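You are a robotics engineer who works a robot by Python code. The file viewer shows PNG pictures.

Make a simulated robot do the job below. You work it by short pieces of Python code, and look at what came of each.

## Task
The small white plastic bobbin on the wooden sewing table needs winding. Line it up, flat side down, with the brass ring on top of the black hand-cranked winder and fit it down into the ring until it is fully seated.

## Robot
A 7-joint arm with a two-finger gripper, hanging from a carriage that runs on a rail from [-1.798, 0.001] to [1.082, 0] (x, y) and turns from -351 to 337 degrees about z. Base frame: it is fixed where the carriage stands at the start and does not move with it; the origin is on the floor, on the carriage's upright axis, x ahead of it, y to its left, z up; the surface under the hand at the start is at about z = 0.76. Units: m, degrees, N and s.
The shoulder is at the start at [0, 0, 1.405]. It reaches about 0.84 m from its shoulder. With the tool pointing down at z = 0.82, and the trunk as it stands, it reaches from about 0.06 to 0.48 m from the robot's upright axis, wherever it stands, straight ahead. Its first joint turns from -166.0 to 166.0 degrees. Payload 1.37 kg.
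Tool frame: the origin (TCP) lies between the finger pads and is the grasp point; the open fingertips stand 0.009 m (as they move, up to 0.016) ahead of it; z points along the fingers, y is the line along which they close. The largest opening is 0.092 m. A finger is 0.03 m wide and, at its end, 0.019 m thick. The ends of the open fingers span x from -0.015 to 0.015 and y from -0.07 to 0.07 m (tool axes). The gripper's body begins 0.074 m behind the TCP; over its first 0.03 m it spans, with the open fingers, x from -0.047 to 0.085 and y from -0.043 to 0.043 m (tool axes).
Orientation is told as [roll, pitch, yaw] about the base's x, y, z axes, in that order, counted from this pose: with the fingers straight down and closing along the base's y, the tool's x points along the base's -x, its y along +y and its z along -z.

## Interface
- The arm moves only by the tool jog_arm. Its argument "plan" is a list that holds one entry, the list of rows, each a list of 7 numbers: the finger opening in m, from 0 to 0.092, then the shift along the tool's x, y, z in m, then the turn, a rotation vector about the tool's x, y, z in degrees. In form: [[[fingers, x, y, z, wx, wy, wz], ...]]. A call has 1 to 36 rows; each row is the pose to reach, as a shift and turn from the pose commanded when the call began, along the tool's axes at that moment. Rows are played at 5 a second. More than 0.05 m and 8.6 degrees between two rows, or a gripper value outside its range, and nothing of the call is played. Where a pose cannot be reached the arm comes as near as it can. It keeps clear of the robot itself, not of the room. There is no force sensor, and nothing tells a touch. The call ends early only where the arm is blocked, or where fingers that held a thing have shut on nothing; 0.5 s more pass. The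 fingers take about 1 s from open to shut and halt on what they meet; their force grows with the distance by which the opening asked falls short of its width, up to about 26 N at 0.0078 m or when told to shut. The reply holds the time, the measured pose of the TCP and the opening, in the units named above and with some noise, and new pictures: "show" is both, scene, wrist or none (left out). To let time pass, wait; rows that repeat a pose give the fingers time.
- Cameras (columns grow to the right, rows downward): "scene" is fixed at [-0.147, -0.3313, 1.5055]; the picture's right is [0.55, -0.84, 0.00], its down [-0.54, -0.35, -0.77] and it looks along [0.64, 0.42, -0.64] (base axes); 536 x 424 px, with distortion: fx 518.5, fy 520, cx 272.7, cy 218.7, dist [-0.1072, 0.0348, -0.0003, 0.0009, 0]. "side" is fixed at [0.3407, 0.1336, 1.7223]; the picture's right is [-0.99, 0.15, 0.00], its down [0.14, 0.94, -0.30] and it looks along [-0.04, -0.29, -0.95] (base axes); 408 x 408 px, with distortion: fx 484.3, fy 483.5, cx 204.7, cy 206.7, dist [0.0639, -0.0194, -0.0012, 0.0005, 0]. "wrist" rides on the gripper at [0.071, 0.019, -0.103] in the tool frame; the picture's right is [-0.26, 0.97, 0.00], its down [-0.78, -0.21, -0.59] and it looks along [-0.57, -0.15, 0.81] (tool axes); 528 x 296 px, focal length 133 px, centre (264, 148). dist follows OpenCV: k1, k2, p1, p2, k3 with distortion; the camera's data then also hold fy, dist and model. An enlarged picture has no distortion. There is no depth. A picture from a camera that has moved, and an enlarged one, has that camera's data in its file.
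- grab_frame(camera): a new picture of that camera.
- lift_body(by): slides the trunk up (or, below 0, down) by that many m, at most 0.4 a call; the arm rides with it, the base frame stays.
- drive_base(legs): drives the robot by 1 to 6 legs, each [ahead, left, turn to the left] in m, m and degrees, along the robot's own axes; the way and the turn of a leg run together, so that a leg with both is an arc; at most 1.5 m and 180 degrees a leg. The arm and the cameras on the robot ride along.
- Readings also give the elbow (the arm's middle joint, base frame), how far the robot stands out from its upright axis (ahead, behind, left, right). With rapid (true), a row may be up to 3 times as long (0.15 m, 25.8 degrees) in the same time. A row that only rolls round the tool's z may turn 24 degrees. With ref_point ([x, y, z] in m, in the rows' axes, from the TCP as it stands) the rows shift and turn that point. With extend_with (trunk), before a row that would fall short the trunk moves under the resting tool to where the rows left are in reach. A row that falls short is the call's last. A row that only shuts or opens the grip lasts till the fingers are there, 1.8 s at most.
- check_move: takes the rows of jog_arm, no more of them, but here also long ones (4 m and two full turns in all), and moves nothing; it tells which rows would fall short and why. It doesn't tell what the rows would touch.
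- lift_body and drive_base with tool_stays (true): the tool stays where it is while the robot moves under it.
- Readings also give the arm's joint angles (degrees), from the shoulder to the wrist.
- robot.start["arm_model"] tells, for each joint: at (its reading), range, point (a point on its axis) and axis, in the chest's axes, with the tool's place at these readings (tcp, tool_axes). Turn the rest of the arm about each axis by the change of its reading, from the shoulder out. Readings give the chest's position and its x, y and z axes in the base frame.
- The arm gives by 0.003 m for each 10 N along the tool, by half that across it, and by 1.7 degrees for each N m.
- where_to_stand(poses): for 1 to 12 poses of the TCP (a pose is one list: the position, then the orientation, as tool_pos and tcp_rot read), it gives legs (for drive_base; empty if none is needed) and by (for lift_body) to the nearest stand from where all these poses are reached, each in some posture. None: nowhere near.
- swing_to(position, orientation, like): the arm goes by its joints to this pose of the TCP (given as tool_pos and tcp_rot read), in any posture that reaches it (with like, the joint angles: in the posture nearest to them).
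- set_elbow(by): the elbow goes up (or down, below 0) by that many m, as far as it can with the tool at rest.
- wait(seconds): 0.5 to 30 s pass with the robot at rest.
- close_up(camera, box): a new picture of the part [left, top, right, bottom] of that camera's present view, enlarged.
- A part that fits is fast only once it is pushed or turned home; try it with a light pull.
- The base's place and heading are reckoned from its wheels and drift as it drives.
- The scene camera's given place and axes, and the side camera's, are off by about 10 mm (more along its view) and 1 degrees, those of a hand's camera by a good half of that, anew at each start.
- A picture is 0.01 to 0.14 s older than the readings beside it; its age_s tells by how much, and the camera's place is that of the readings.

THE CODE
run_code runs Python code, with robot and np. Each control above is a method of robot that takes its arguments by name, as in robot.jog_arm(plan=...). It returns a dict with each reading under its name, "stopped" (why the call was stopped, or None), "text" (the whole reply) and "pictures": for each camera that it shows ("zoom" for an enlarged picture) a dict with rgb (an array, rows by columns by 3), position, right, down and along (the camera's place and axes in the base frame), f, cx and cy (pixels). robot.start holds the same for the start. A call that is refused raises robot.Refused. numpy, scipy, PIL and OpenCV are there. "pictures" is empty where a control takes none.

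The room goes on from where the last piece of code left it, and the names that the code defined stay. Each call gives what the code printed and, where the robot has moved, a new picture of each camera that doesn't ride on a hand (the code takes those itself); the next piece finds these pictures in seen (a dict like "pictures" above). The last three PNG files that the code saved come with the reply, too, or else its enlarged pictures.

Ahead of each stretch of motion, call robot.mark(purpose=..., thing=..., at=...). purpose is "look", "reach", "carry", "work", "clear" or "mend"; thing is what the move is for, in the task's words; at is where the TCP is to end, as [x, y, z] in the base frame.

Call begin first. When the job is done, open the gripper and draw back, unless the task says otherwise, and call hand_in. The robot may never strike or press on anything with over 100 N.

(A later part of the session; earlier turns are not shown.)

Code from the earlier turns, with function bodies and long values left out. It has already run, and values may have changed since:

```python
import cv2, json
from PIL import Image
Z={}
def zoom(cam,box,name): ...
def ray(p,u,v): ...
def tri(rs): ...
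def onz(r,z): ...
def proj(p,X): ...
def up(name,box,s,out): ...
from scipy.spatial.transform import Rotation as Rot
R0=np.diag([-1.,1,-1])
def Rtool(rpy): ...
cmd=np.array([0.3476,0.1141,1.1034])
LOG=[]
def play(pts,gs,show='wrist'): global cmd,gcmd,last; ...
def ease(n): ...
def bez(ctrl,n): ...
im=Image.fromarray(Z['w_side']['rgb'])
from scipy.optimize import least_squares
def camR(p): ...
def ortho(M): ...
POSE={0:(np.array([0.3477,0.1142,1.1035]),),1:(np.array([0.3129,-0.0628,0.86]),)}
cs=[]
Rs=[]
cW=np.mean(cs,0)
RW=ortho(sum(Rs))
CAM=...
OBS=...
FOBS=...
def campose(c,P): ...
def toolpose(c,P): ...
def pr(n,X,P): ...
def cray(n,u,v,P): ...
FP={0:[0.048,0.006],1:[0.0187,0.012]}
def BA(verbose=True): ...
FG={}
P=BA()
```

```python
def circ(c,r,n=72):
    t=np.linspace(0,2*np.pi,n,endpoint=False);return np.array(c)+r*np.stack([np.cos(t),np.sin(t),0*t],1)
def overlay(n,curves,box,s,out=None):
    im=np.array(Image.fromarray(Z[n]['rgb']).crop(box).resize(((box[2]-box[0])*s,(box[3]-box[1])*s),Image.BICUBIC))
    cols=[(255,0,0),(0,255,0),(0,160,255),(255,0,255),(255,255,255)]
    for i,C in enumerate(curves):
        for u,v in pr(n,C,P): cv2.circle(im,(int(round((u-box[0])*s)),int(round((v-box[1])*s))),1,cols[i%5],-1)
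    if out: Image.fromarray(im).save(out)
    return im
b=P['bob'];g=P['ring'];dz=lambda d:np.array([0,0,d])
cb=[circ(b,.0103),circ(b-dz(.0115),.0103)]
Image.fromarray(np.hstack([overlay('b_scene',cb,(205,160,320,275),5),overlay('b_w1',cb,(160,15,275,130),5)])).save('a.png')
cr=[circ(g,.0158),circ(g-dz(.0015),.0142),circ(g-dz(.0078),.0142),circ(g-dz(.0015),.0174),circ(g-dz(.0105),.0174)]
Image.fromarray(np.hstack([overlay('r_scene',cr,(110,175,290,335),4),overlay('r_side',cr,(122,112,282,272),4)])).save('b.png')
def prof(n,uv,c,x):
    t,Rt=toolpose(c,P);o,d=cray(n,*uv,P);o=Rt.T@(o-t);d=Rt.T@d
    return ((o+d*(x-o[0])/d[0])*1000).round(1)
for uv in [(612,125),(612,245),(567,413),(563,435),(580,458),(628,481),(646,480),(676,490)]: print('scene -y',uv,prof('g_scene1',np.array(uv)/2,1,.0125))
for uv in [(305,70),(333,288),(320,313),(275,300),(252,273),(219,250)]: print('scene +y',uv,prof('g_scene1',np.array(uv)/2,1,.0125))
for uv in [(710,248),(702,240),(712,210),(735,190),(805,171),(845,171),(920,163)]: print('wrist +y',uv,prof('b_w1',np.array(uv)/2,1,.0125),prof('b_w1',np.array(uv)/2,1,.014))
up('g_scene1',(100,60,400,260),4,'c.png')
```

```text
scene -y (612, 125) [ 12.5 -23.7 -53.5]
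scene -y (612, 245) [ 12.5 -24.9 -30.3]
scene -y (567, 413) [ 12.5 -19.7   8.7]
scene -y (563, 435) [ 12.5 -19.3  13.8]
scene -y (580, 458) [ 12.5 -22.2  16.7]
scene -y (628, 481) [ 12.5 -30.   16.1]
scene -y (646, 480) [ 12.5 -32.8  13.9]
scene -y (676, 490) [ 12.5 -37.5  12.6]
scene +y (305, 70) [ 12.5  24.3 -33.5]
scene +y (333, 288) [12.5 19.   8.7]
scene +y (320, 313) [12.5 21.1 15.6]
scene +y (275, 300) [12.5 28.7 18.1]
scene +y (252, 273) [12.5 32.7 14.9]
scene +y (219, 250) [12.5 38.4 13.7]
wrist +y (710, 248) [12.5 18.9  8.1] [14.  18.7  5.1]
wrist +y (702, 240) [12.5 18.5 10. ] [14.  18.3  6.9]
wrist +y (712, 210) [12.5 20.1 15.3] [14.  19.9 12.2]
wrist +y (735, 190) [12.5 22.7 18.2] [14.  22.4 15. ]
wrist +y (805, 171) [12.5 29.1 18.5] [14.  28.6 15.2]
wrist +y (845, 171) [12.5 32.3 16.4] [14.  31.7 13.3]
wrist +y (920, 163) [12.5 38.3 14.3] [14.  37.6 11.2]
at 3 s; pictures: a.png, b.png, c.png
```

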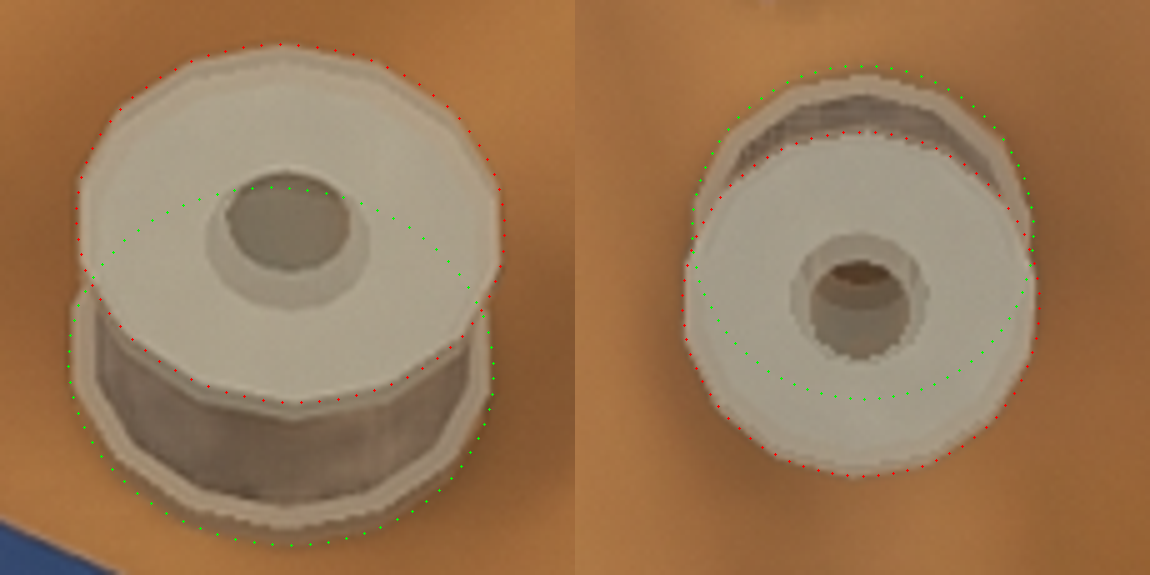

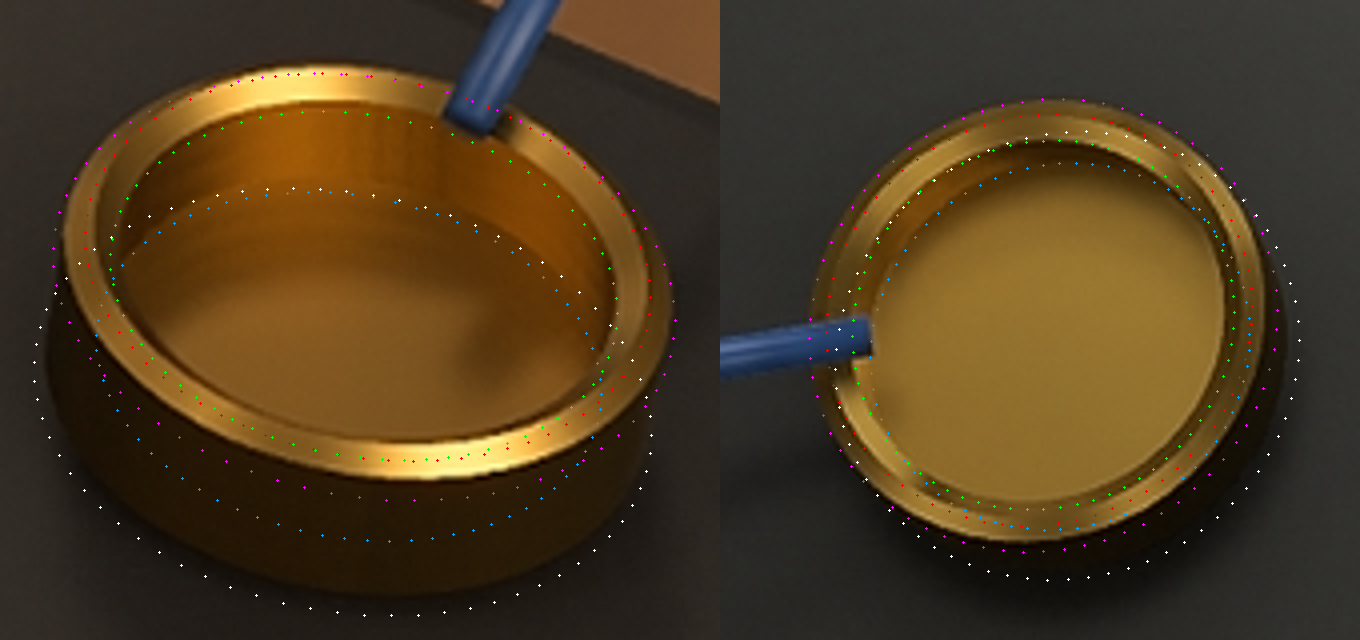

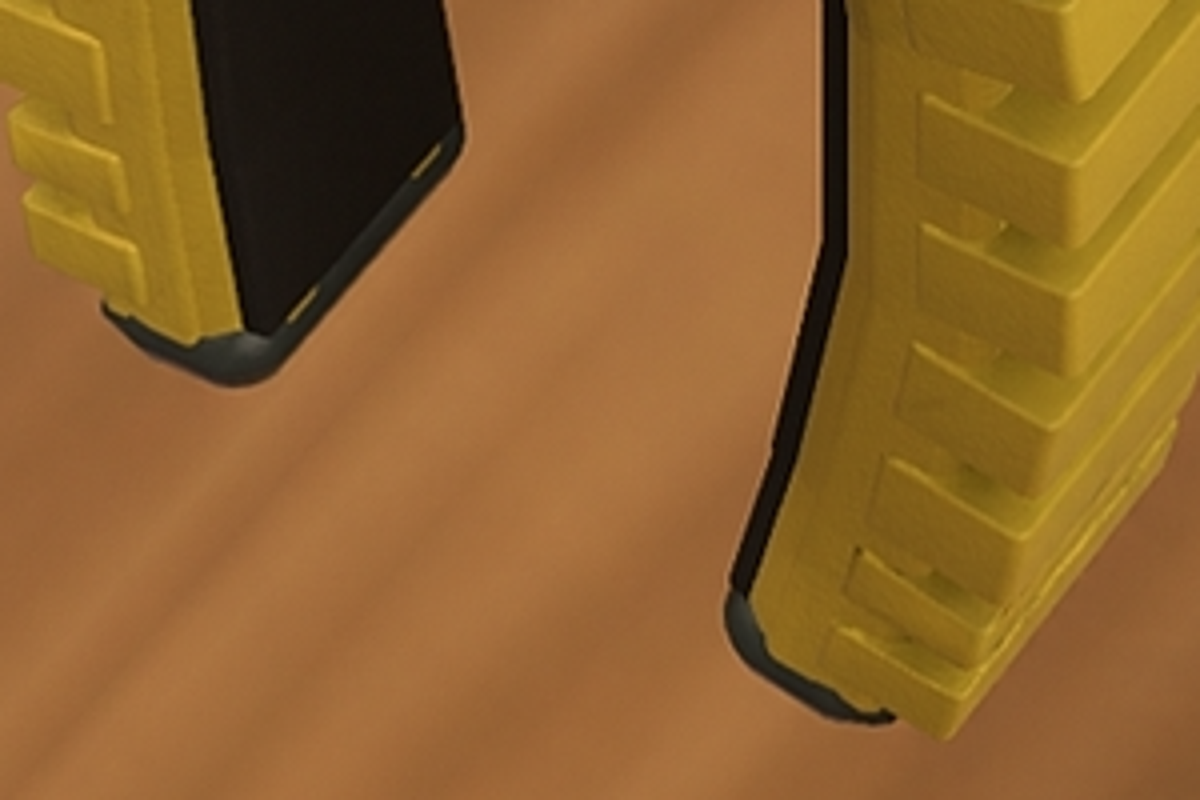

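```python
tgt=np.array([0.3173,-0.0742,0.7768])
robot.mark(purpose='reach',thing='white plastic bobbin',at=tgt.tolist())
pts=bez([cmd,[0.3173,-0.0742,0.83],[0.3173,-0.0742,0.80],tgt],9)
r=play(pts,[0.036]*9)
def zoom2(cam,box,n,c):
    r=robot.close_up(camera=cam,box=box);Z[n]=r['pictures']['zoom'];CAM[n]=c
    im=Image.fromarray(Z[n]['rgb']);im.resize((im.width*2,im.height*2),Image.BICUBIC).save(n+'.png')
zoom2('wrist',[222,98,322,154],'b_w2',2)
zoom2('scene',[252,315,327,374],'g_scene2','scene')
```

```text
cmd [ 0.3173 -0.0742  0.7768] stopped None
time_s: 5.3
tool_pos: [0.3175, -0.0755, 0.7771]
tcp_rot: [-0.1, 0.1, 0.2]
grip_width: 0.0374
joint angles: [2.5, -18.3, 51.6, 33.6, -0.1, -66.9, -2.6]
elbow: [0.0681, -0.0043, 1.1468]
joints allow a turn about the tool's z of: [170.0, -170.0]
trunk travel left (down, up): [-0.444, 0.216]
robot x, y, heading: [-0.0025, 0.0007, 0.1]
stands out: [0.364, 0.118, 0.094, 0.119]
chest position: [0.0002, -0.0007, 1.4048]
chest axes: [[1.0, 0.0, 0.0], [0.0, 1.0, 0.0], [0.0, 0.0, 1.0]]
at 5 s; pictures: scene, side, b_w2.png, g_scene2.png
```

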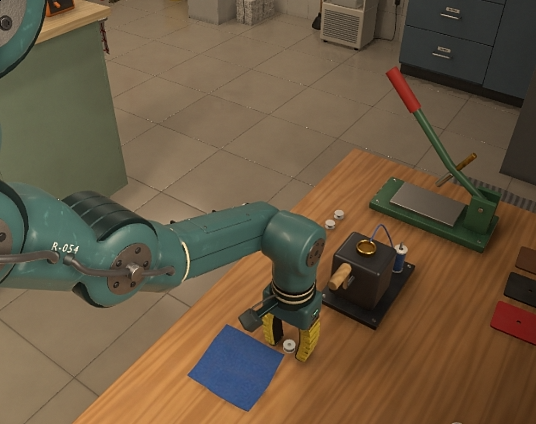

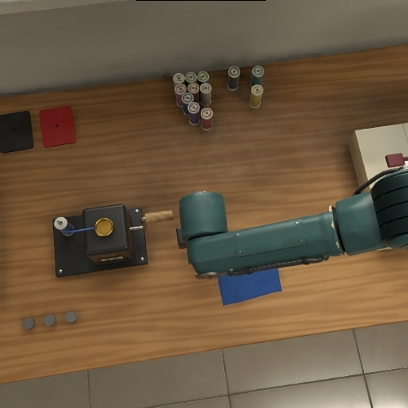

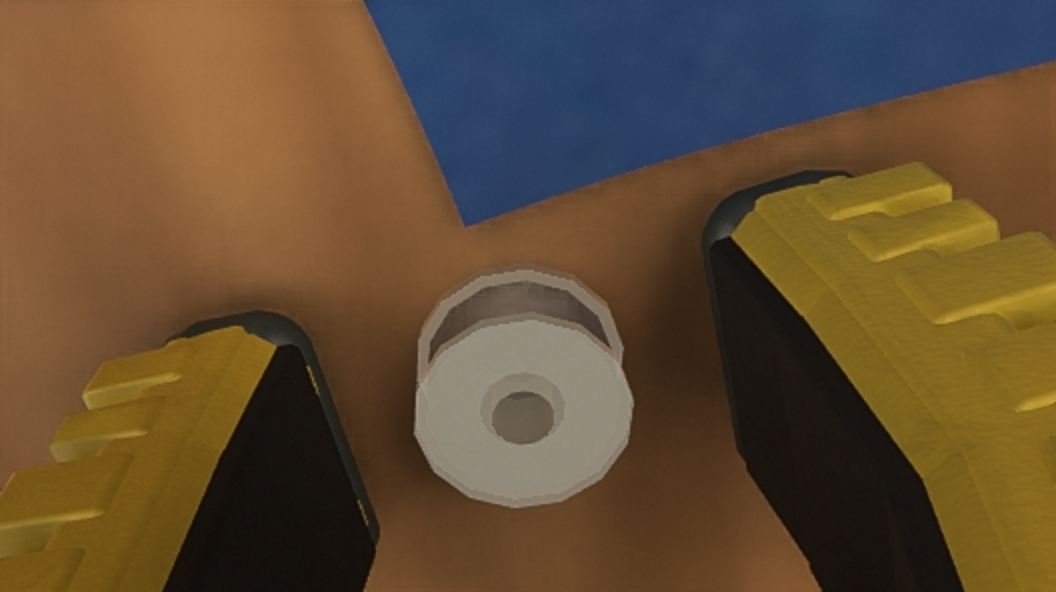

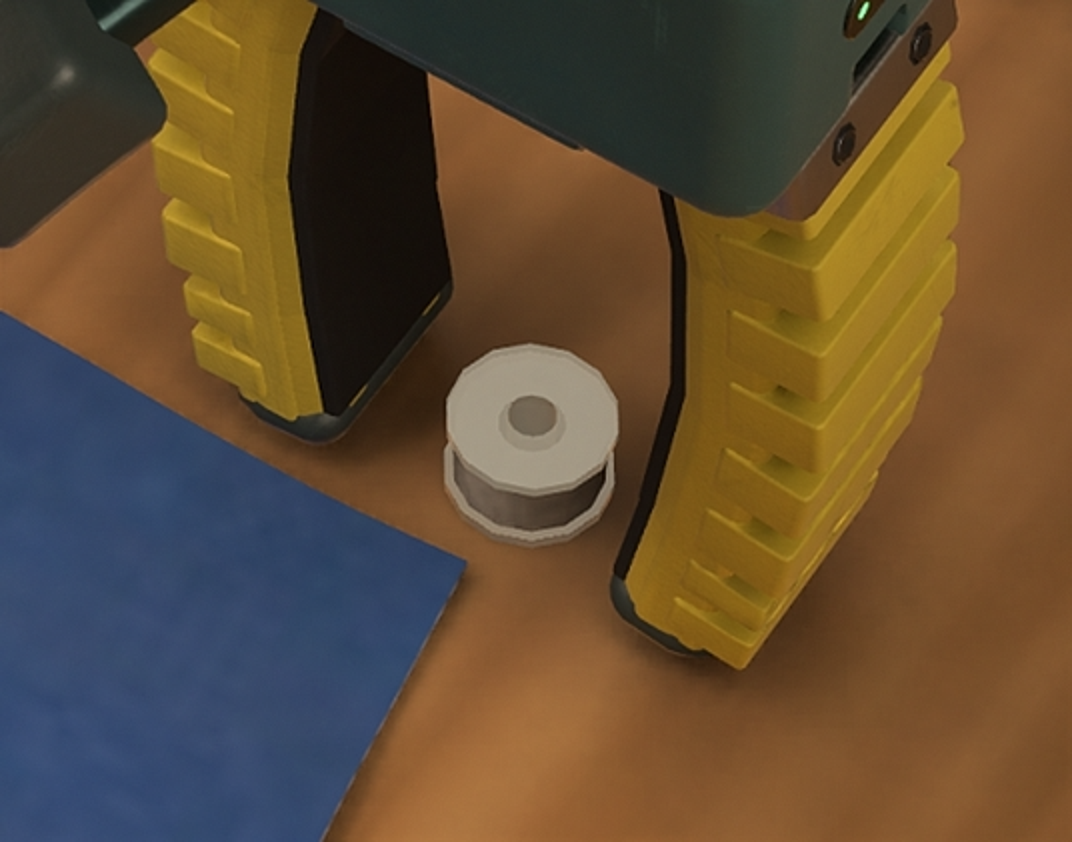

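```python
POSE[2]=(np.array([0.3174,-0.0747,0.7769]),);FG[2]=1
OBS['bob']+=[('b_w2',261.7,208.7),('g_scene2',266.2,207.8)]
OBS['c1']+=[('b_w2',233.5,114),('g_scene2',233.2,281.5)]
FOBS+=[(2,1,1,'g_scene2',167,208),(2,-1,1,'g_scene2',225.5,141),(2,1,-1,'g_scene2',307.5,286)]
P=BA()
t,Rt=toolpose(2,P);print('bob top in tool',Rt.T@(P['bob']-t))
```

```text
cost 50.15571178624641 72 max 1.9429542472128047
scene [ 0.002   0.0103  0.0222 -0.0064  0.0052 -0.0212] [0.0033 0.0032 0.0021 0.0037 0.0041 0.0018]
side [-0.0051 -0.0007  0.0098 -0.0031 -0.0024  0.0001] [0.0051 0.0053 0.0034 0.0056 0.0053 0.004 ]
wrist [-0.007   0.0052  0.0012 -0.0067 -0.0055  0.0018] [0.0004 0.0009 0.0014 0.003  0.0028 0.003 ]
a [0.0119] [0.0002]
('T', 0) [ 0.      0.0001  0.0001  0.0003 -0.0007 -0.0012] [0.0004 0.0004 0.0004 0.0017 0.0018 0.0017]
('T', 1) [ 0.0001 -0.0004 -0.     -0.0012  0.0007  0.001 ] [0.0003 0.0003 0.0004 0.0018 0.0018 0.0018]
('T', 2) [-0.0001  0.0004 -0.      0.0001  0.0001 -0.0001] [0.0003 0.0003 0.0004 0.002  0.002  0.002 ]
('F', 0) [0.0538 0.0074] [0.0004 0.0014]
('F', 1) [0.019  0.0101] [0.0002 0.0014]
bob [ 0.3171 -0.0749  0.769 ] [0.0006 0.0004 0.0016]
ring [ 0.4914 -0.1152  0.8786] [0.0011 0.0007 0.0017]
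c1 [ 0.3014 -0.0762  0.7594] [0.0005 0.0004 0.0016]
c2 [0.2979 0.0421 0.7592] [0.0007 0.0006 0.0017]
s1 [ 0.4417 -0.0707  0.7712] [0.0009 0.0006 0.0018]
s2 [ 0.4413 -0.1705  0.7709] [0.001  0.0008 0.002 ]
s3 [ 0.6004 -0.0706  0.7745] [0.0021 0.0016 0.004 ]
m1 [0.5873 0.0192 0.7694] [0.0016 0.0011 0.0026]
m2 [0.6268 0.0189 0.7697] [0.0018 0.0013 0.0027]
m3 [0.6664 0.0188 0.7702] [0.002  0.0014 0.0029]
bob top in tool [ 0.00019603 -0.00053923  0.00788775]
at 5 s; pictures: none, as the robot has not moved
```

```python
r=play([cmd]*5,[0.029,0.023,0.018,0.014,0.014])
zoom2('wrist',[222,98,322,154],'b_w3',3)
zoom2('scene',[252,315,327,374],'g_scene3','scene')
```

```text
cmd [ 0.3173 -0.0742  0.7768] stopped None
time_s: 6.7
tool_pos: [0.3178, -0.0755, 0.7771]
tcp_rot: [-0.1, 0.0, 0.2]
grip_width: 0.016
joint angles: [2.5, -17.9, 49.9, 35.5, -0.1, -67.6, -2.6]
elbow: [0.0632, -0.0032, 1.1422]
joints allow a turn about the tool's z of: [170.0, -170.0]
trunk travel left (down, up): [-0.444, 0.216]
robot x, y, heading: [-0.0025, 0.0007, 0.1]
stands out: [0.364, 0.117, 0.094, 0.119]
chest position: [0.0002, -0.0007, 1.4048]
chest axes: [[1.0, 0.0, 0.0], [0.0, 1.0, 0.0], [0.0, 0.0, 1.0]]
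at 7 s; pictures: scene, side, b_w3.png, g_scene3.png
```

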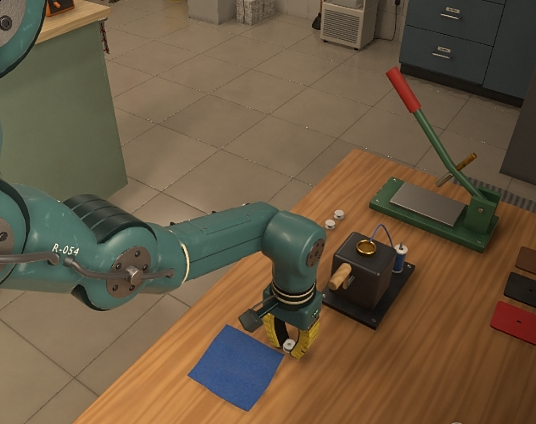

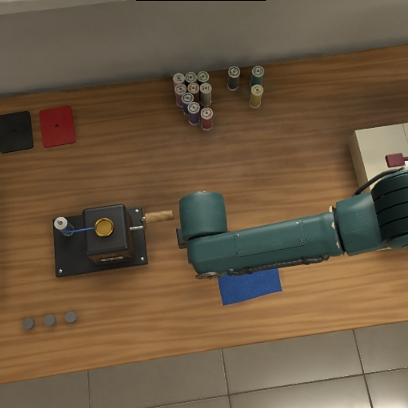

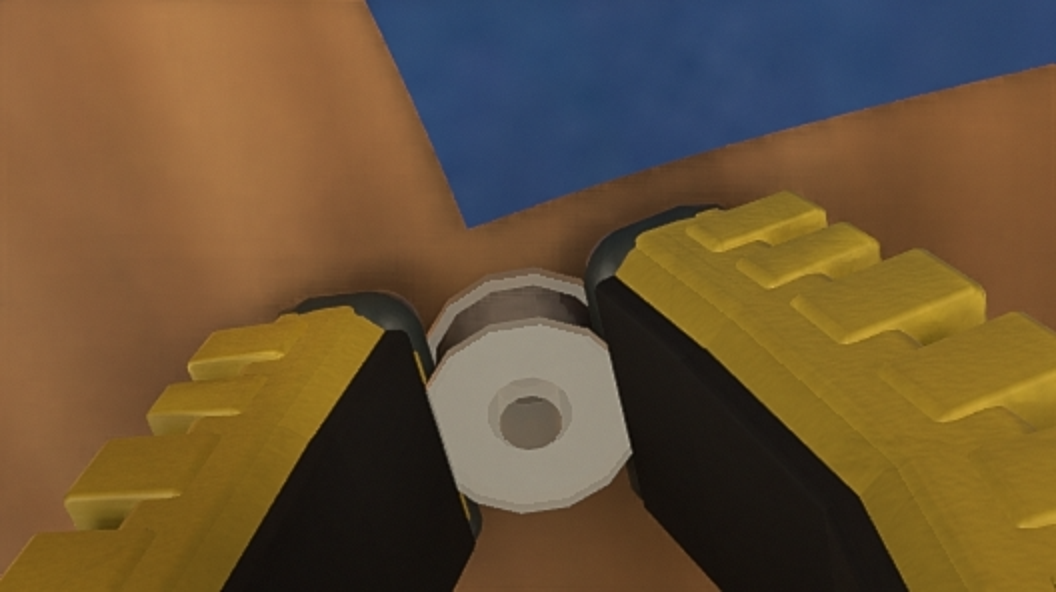

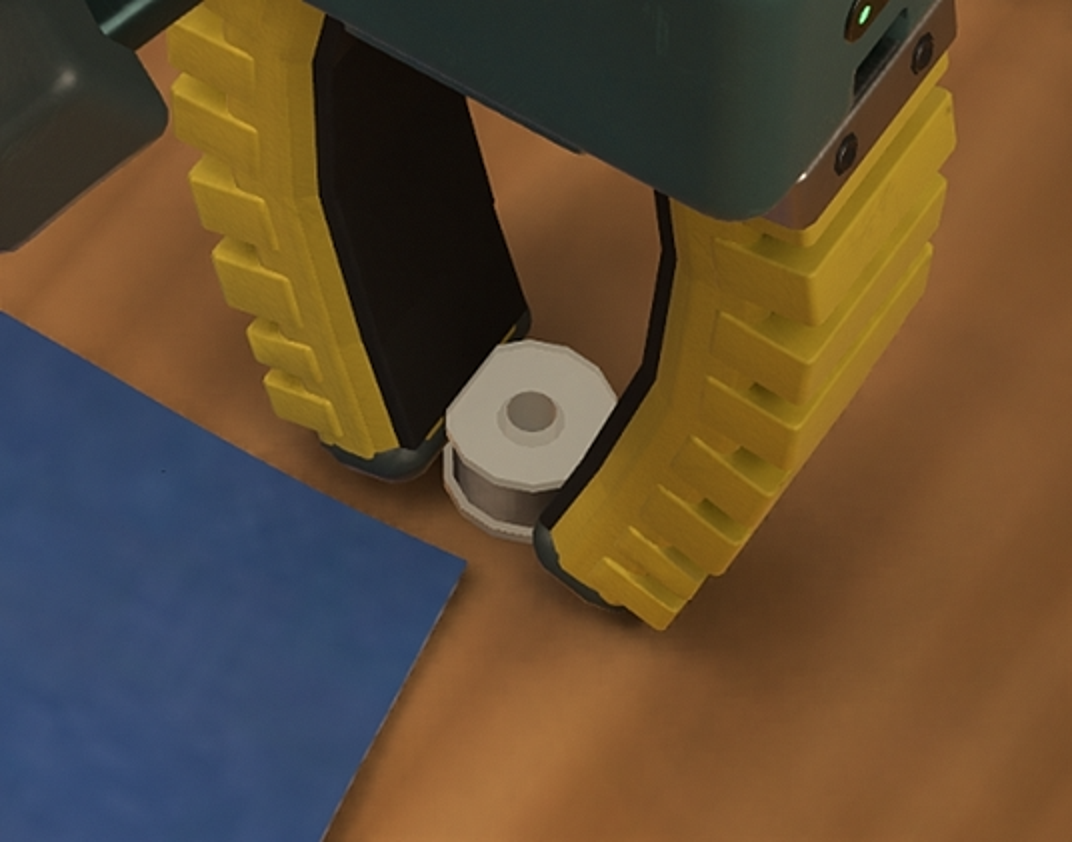

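```python
tgt=np.array([0.4914,-0.1149,0.918])
robot.mark(purpose='carry',thing='white plastic bobbin',at=[0.4914,-0.1149,0.894])
pts=bez([cmd,[0.3173,-0.0742,0.90],[0.305,-0.070,1.0],[0.42,-0.085,0.97],[0.4914,-0.1149,0.975],tgt],18)
print(pts.round(3))
r=play(pts,[0.014]*len(pts))
zoom2('wrist',[212,92,332,160],'b_w4',4)
zoom2('scene',[330,208,405,267],'g_scene4','scene')
```

```text
[[ 0.317 -0.074  0.78 ]
 [ 0.317 -0.074  0.789]
 [ 0.317 -0.074  0.803]
 [ 0.317 -0.074  0.821]
 [ 0.318 -0.074  0.843]
 [ 0.319 -0.074  0.868]
 [ 0.323 -0.074  0.895]
 [ 0.332 -0.076  0.922]
 [ 0.35  -0.078  0.945]
 [ 0.374 -0.083  0.96 ]
 [ 0.401 -0.089  0.966]
 [ 0.427 -0.095  0.966]
 [ 0.451 -0.102  0.962]
 [ 0.47  -0.108  0.954]
 [ 0.484 -0.112  0.942]
 [ 0.49  -0.114  0.93 ]
 [ 0.491 -0.115  0.921]
 [ 0.491 -0.115  0.918]]
cmd [ 0.4914 -0.1149  0.918 ] stopped None
time_s: 10.6
tool_pos: [0.4906, -0.1138, 0.9186]
tcp_rot: [-0.1, 0.1, 0.2]
grip_width: 0.0146
joint angles: [6.2, 24.6, 37.2, 19.3, -0.1, -81.2, -6.3]
elbow: [0.2173, -0.0199, 1.221]
joints allow a turn about the tool's z of: [170.0, -160.0]
trunk travel left (down, up): [-0.444, 0.216]
robot x, y, heading: [-0.0025, 0.0007, 0.1]
stands out: [0.538, 0.094, 0.094, 0.156]
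chest position: [-0.0, -0.0007, 1.4048]
chest axes: [[1.0, 0.0, -0.0002], [0.0, 1.0, 0.0], [0.0002, 0.0, 1.0]]
at 11 s; pictures: scene, side, b_w4.png, g_scene4.png
```

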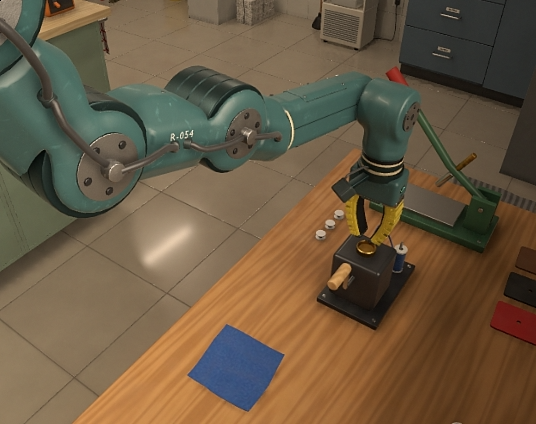

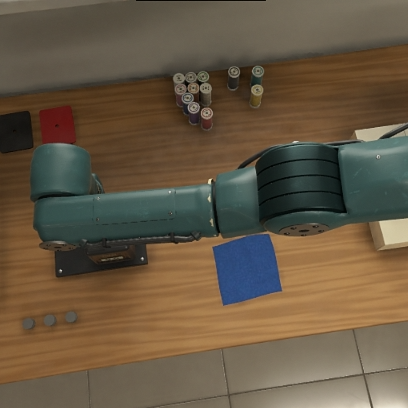

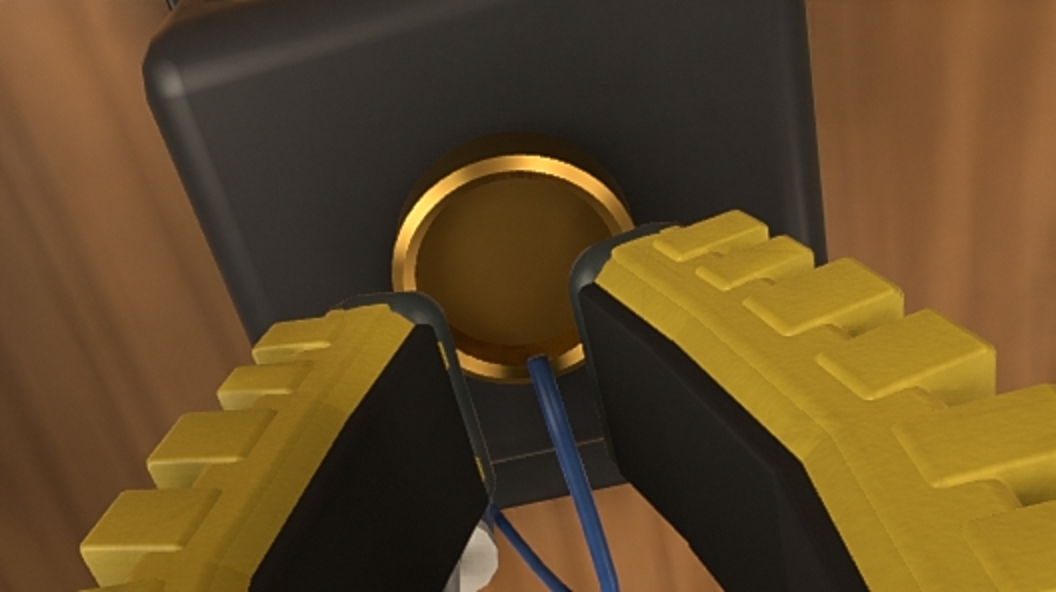

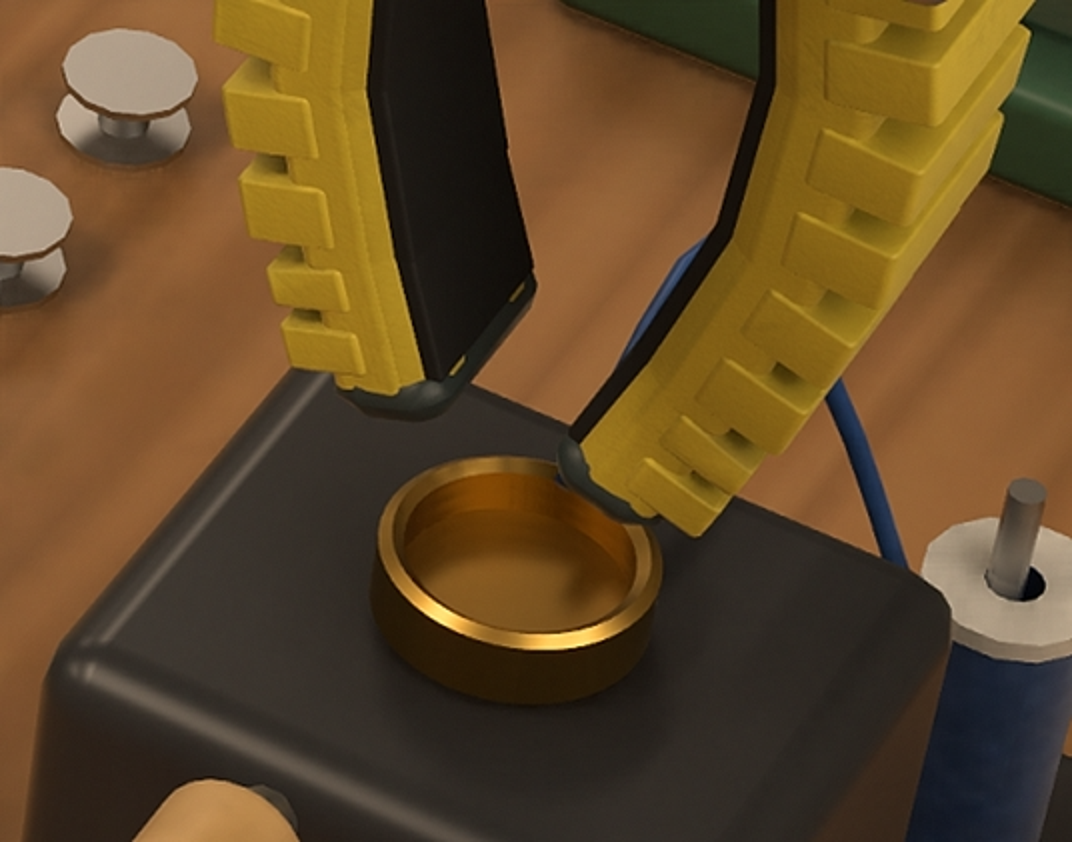

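```python
w=robot.grab_frame(camera='wrist')['pictures']['wrist'];Z['w4']=w;CAM['w4']=4
Image.fromarray(w['rgb']).resize((1584,888),Image.LANCZOS).save('w.png')
Image.fromarray(seen['scene']['rgb']).resize((1340,1060),Image.LANCZOS).save('a.png')
Image.fromarray(seen['side']['rgb']).resize((1020,1020),Image.LANCZOS).save('b.png')
```

```text
at 11 s; pictures: w.png, a.png, b.png
```

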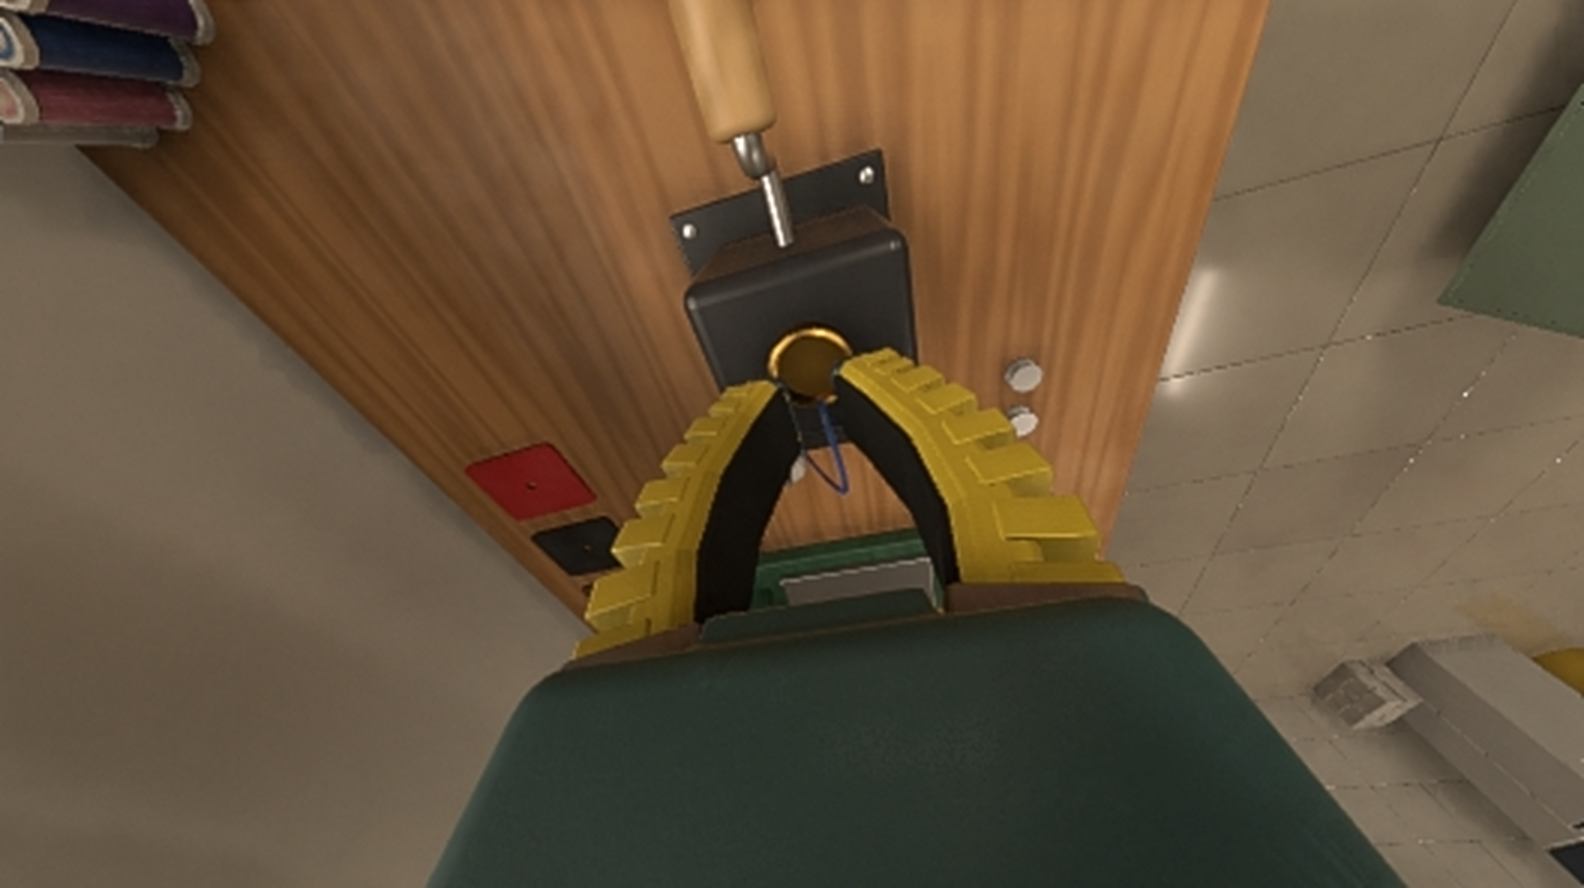

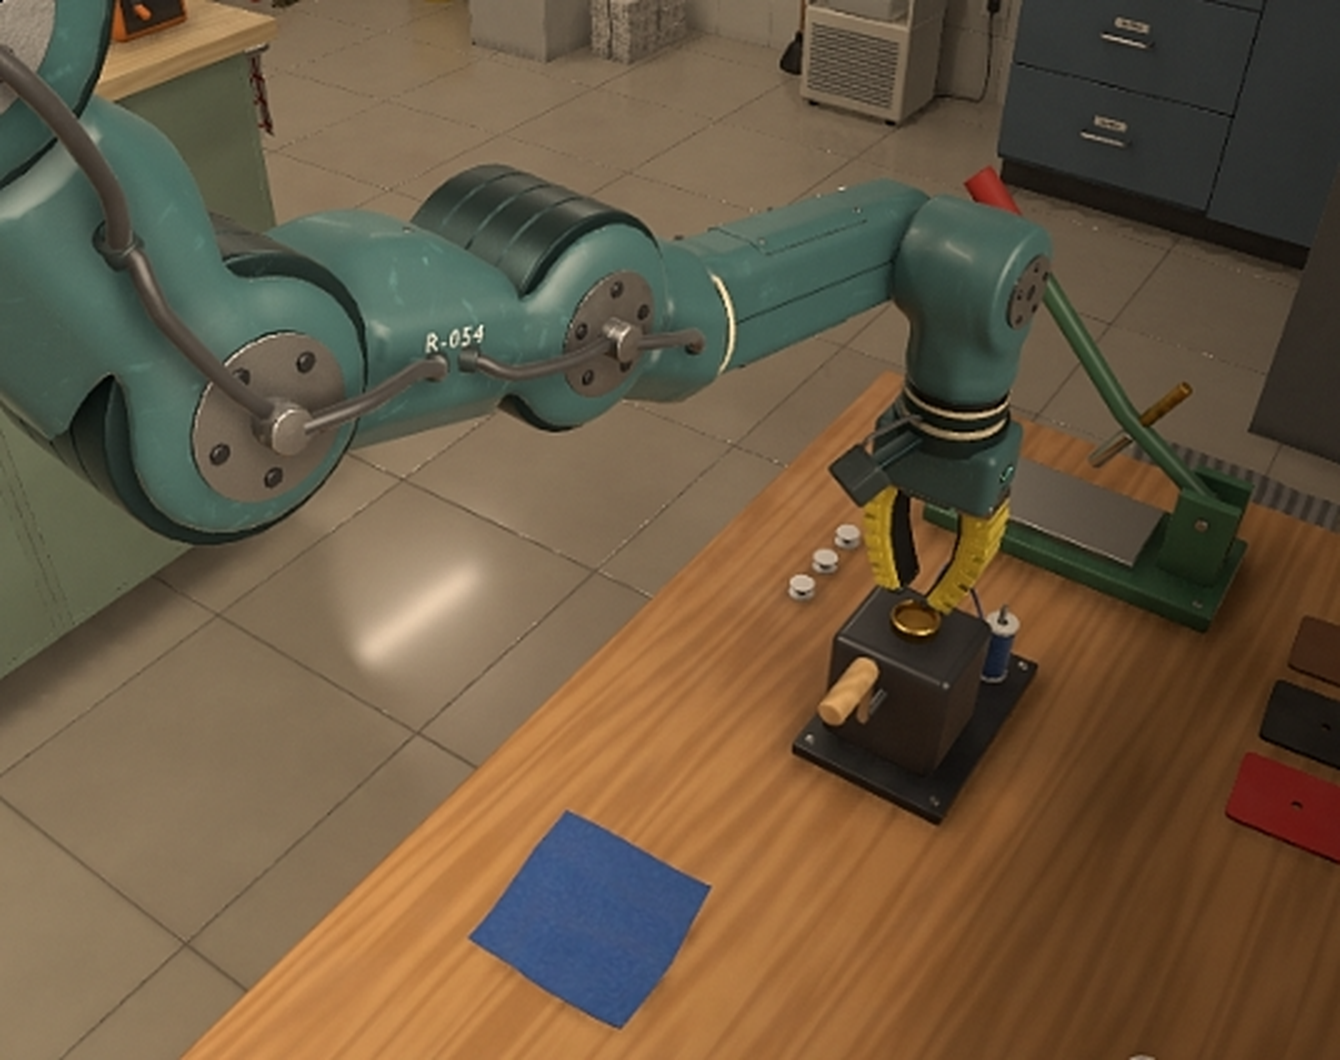

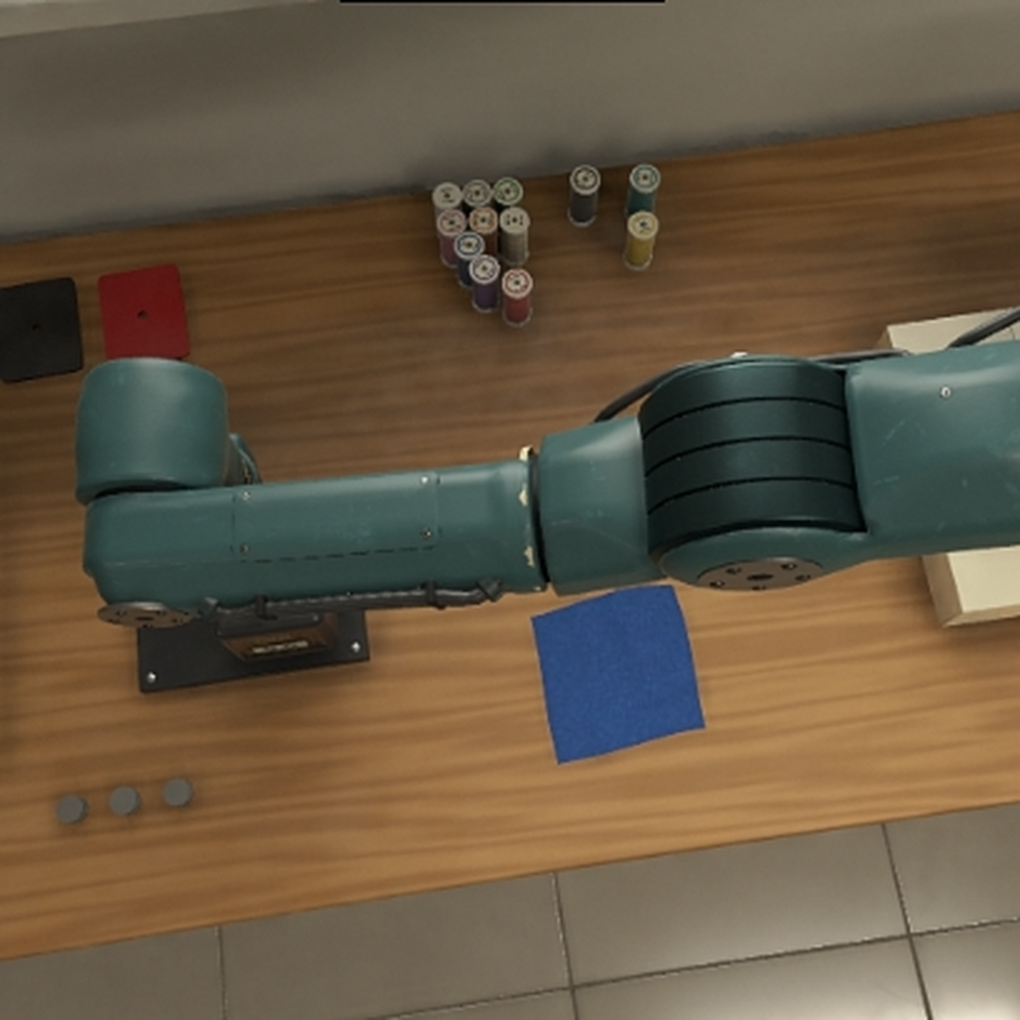

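```python
for c,o in (('scene','a.png'),('side','b.png')):
    a=robot.start['pictures'][c]['rgb'].astype(float);b_=seen[c]['rgb'].astype(float)
    d=np.clip(128+3*(b_-a),0,255).astype(np.uint8)
    Image.fromarray(d).resize((d.shape[1]*2,d.shape[0]*2),Image.LANCZOS).save(o)
POSE[4]=(np.array([0.4911,-0.1145,0.9182]),)
def orth(c,img,z,xr,yr,s,pose=None):
    xs=np.arange(xr[0],xr[1],s);ys=np.arange(yr[1],yr[0],-s);X,Y=np.meshgrid(xs,ys)
    o,R=campose(c if pose is None else pose,P);q=(np.stack([X,Y,0*X+z],-1)-o)@R
    p=robot.start['pictures'][c];x=q[...,0]/q[...,2];y=q[...,1]/q[...,2];r2=x*x+y*y
    k=p.get('dist',np.zeros(5));f=1+k[0]*r2+k[1]*r2*r2
    u=p['cx']+p['f']*x*f-.5;v=p['cy']+p.get('fy',p['f'])*y*f-.5
    bad=(q[...,2]<=0)|((r2>1)&('dist' in p));u[bad]=-10
    return cv2.remap(img,u.astype(np.float32),v.astype(np.float32),cv2.INTER_LINEAR)
A=[orth('scene',seen['scene']['rgb'],.76,(-.3,1.2),(-.6,.2),.002),orth('side',seen['side']['rgb'],.76,(-.3,1.2),(-.6,.2),.002),orth('wrist',w['rgb'],.76,(-.3,1.2),(-.6,.2),.002,4),orth('side',robot.start['pictures']['side']['rgb'],.76,(-.3,1.2),(-.6,.2),.002)]
Image.fromarray(np.vstack([np.hstack(A[:2]),np.hstack(A[2:])])).save('c.png')
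```

```text
at 11 s; pictures: a.png, b.png, c.png
```

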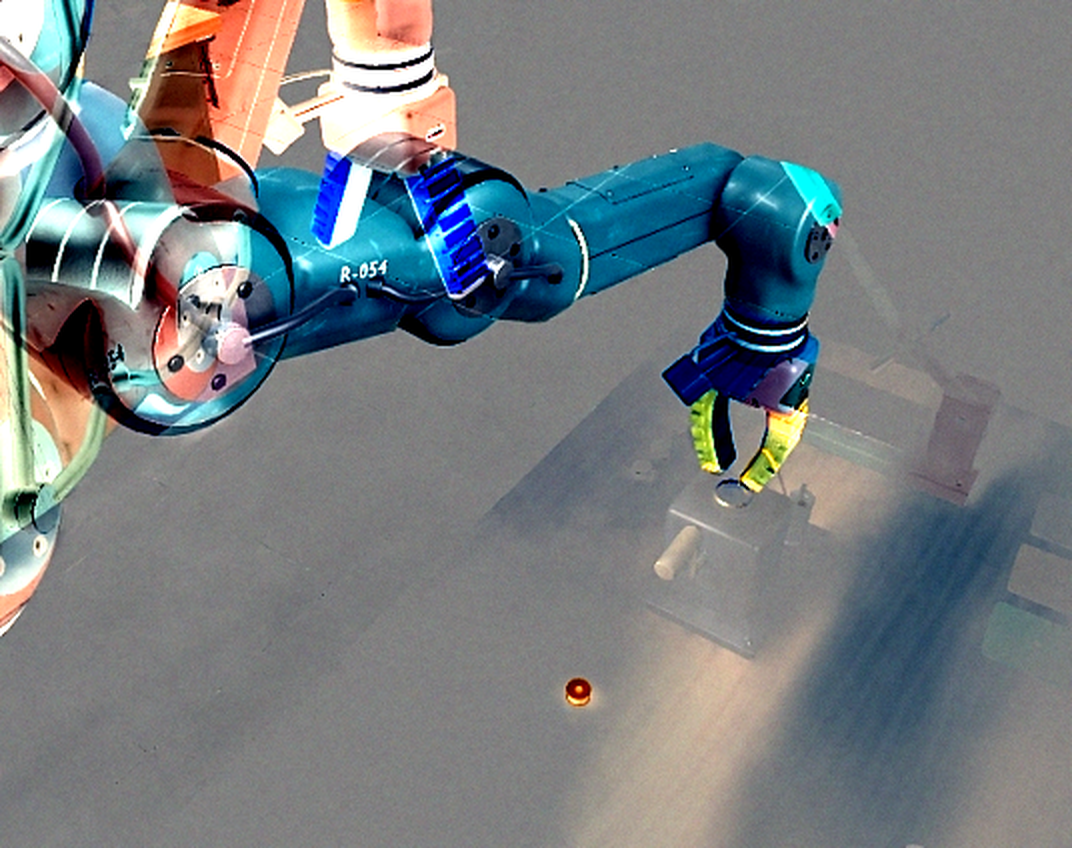

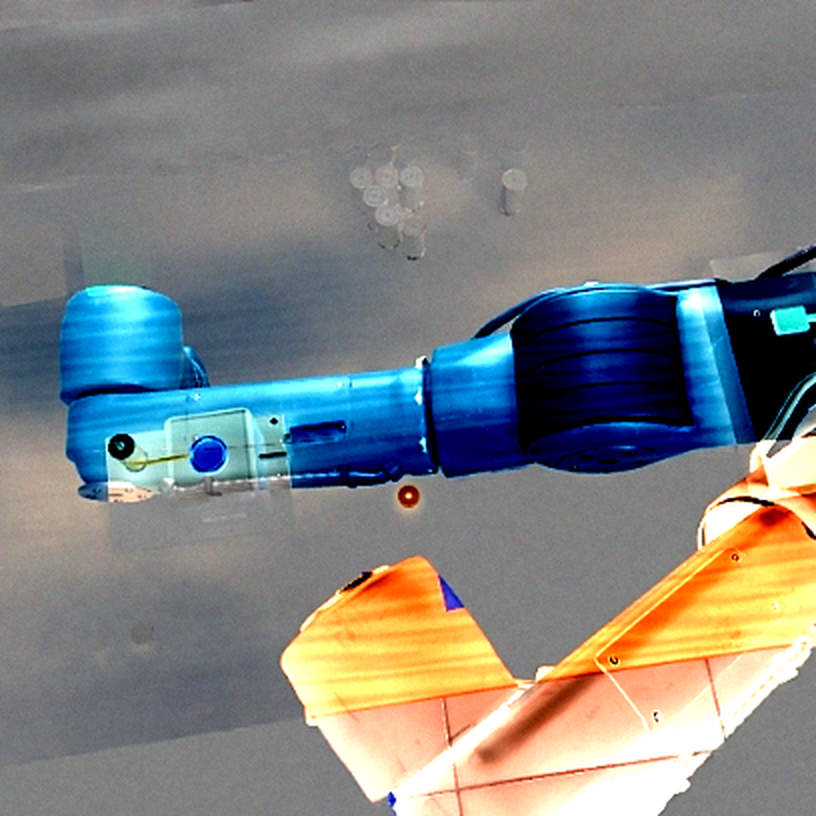

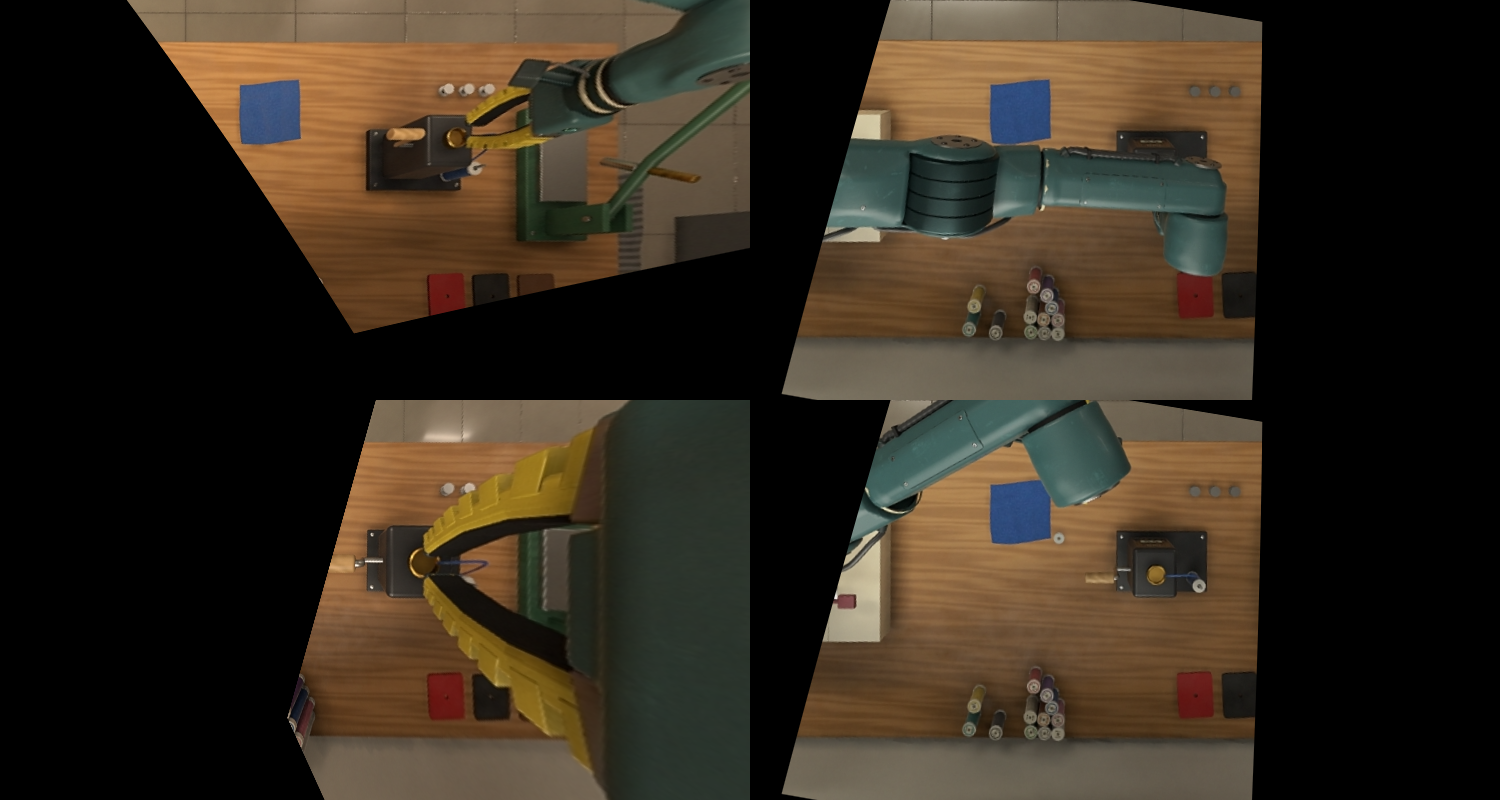

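```python
zoom2('wrist',[200,130,360,220],'q1',4)
zoom2('scene',[300,170,450,290],'q2','scene')
zoom2('side',[0,200,208,408],'q3','side')
print(robot.grab_frame(camera='side')['text'])
```

```text
taken
at 11 s; pictures: q1.png, q2.png, q3.png
```

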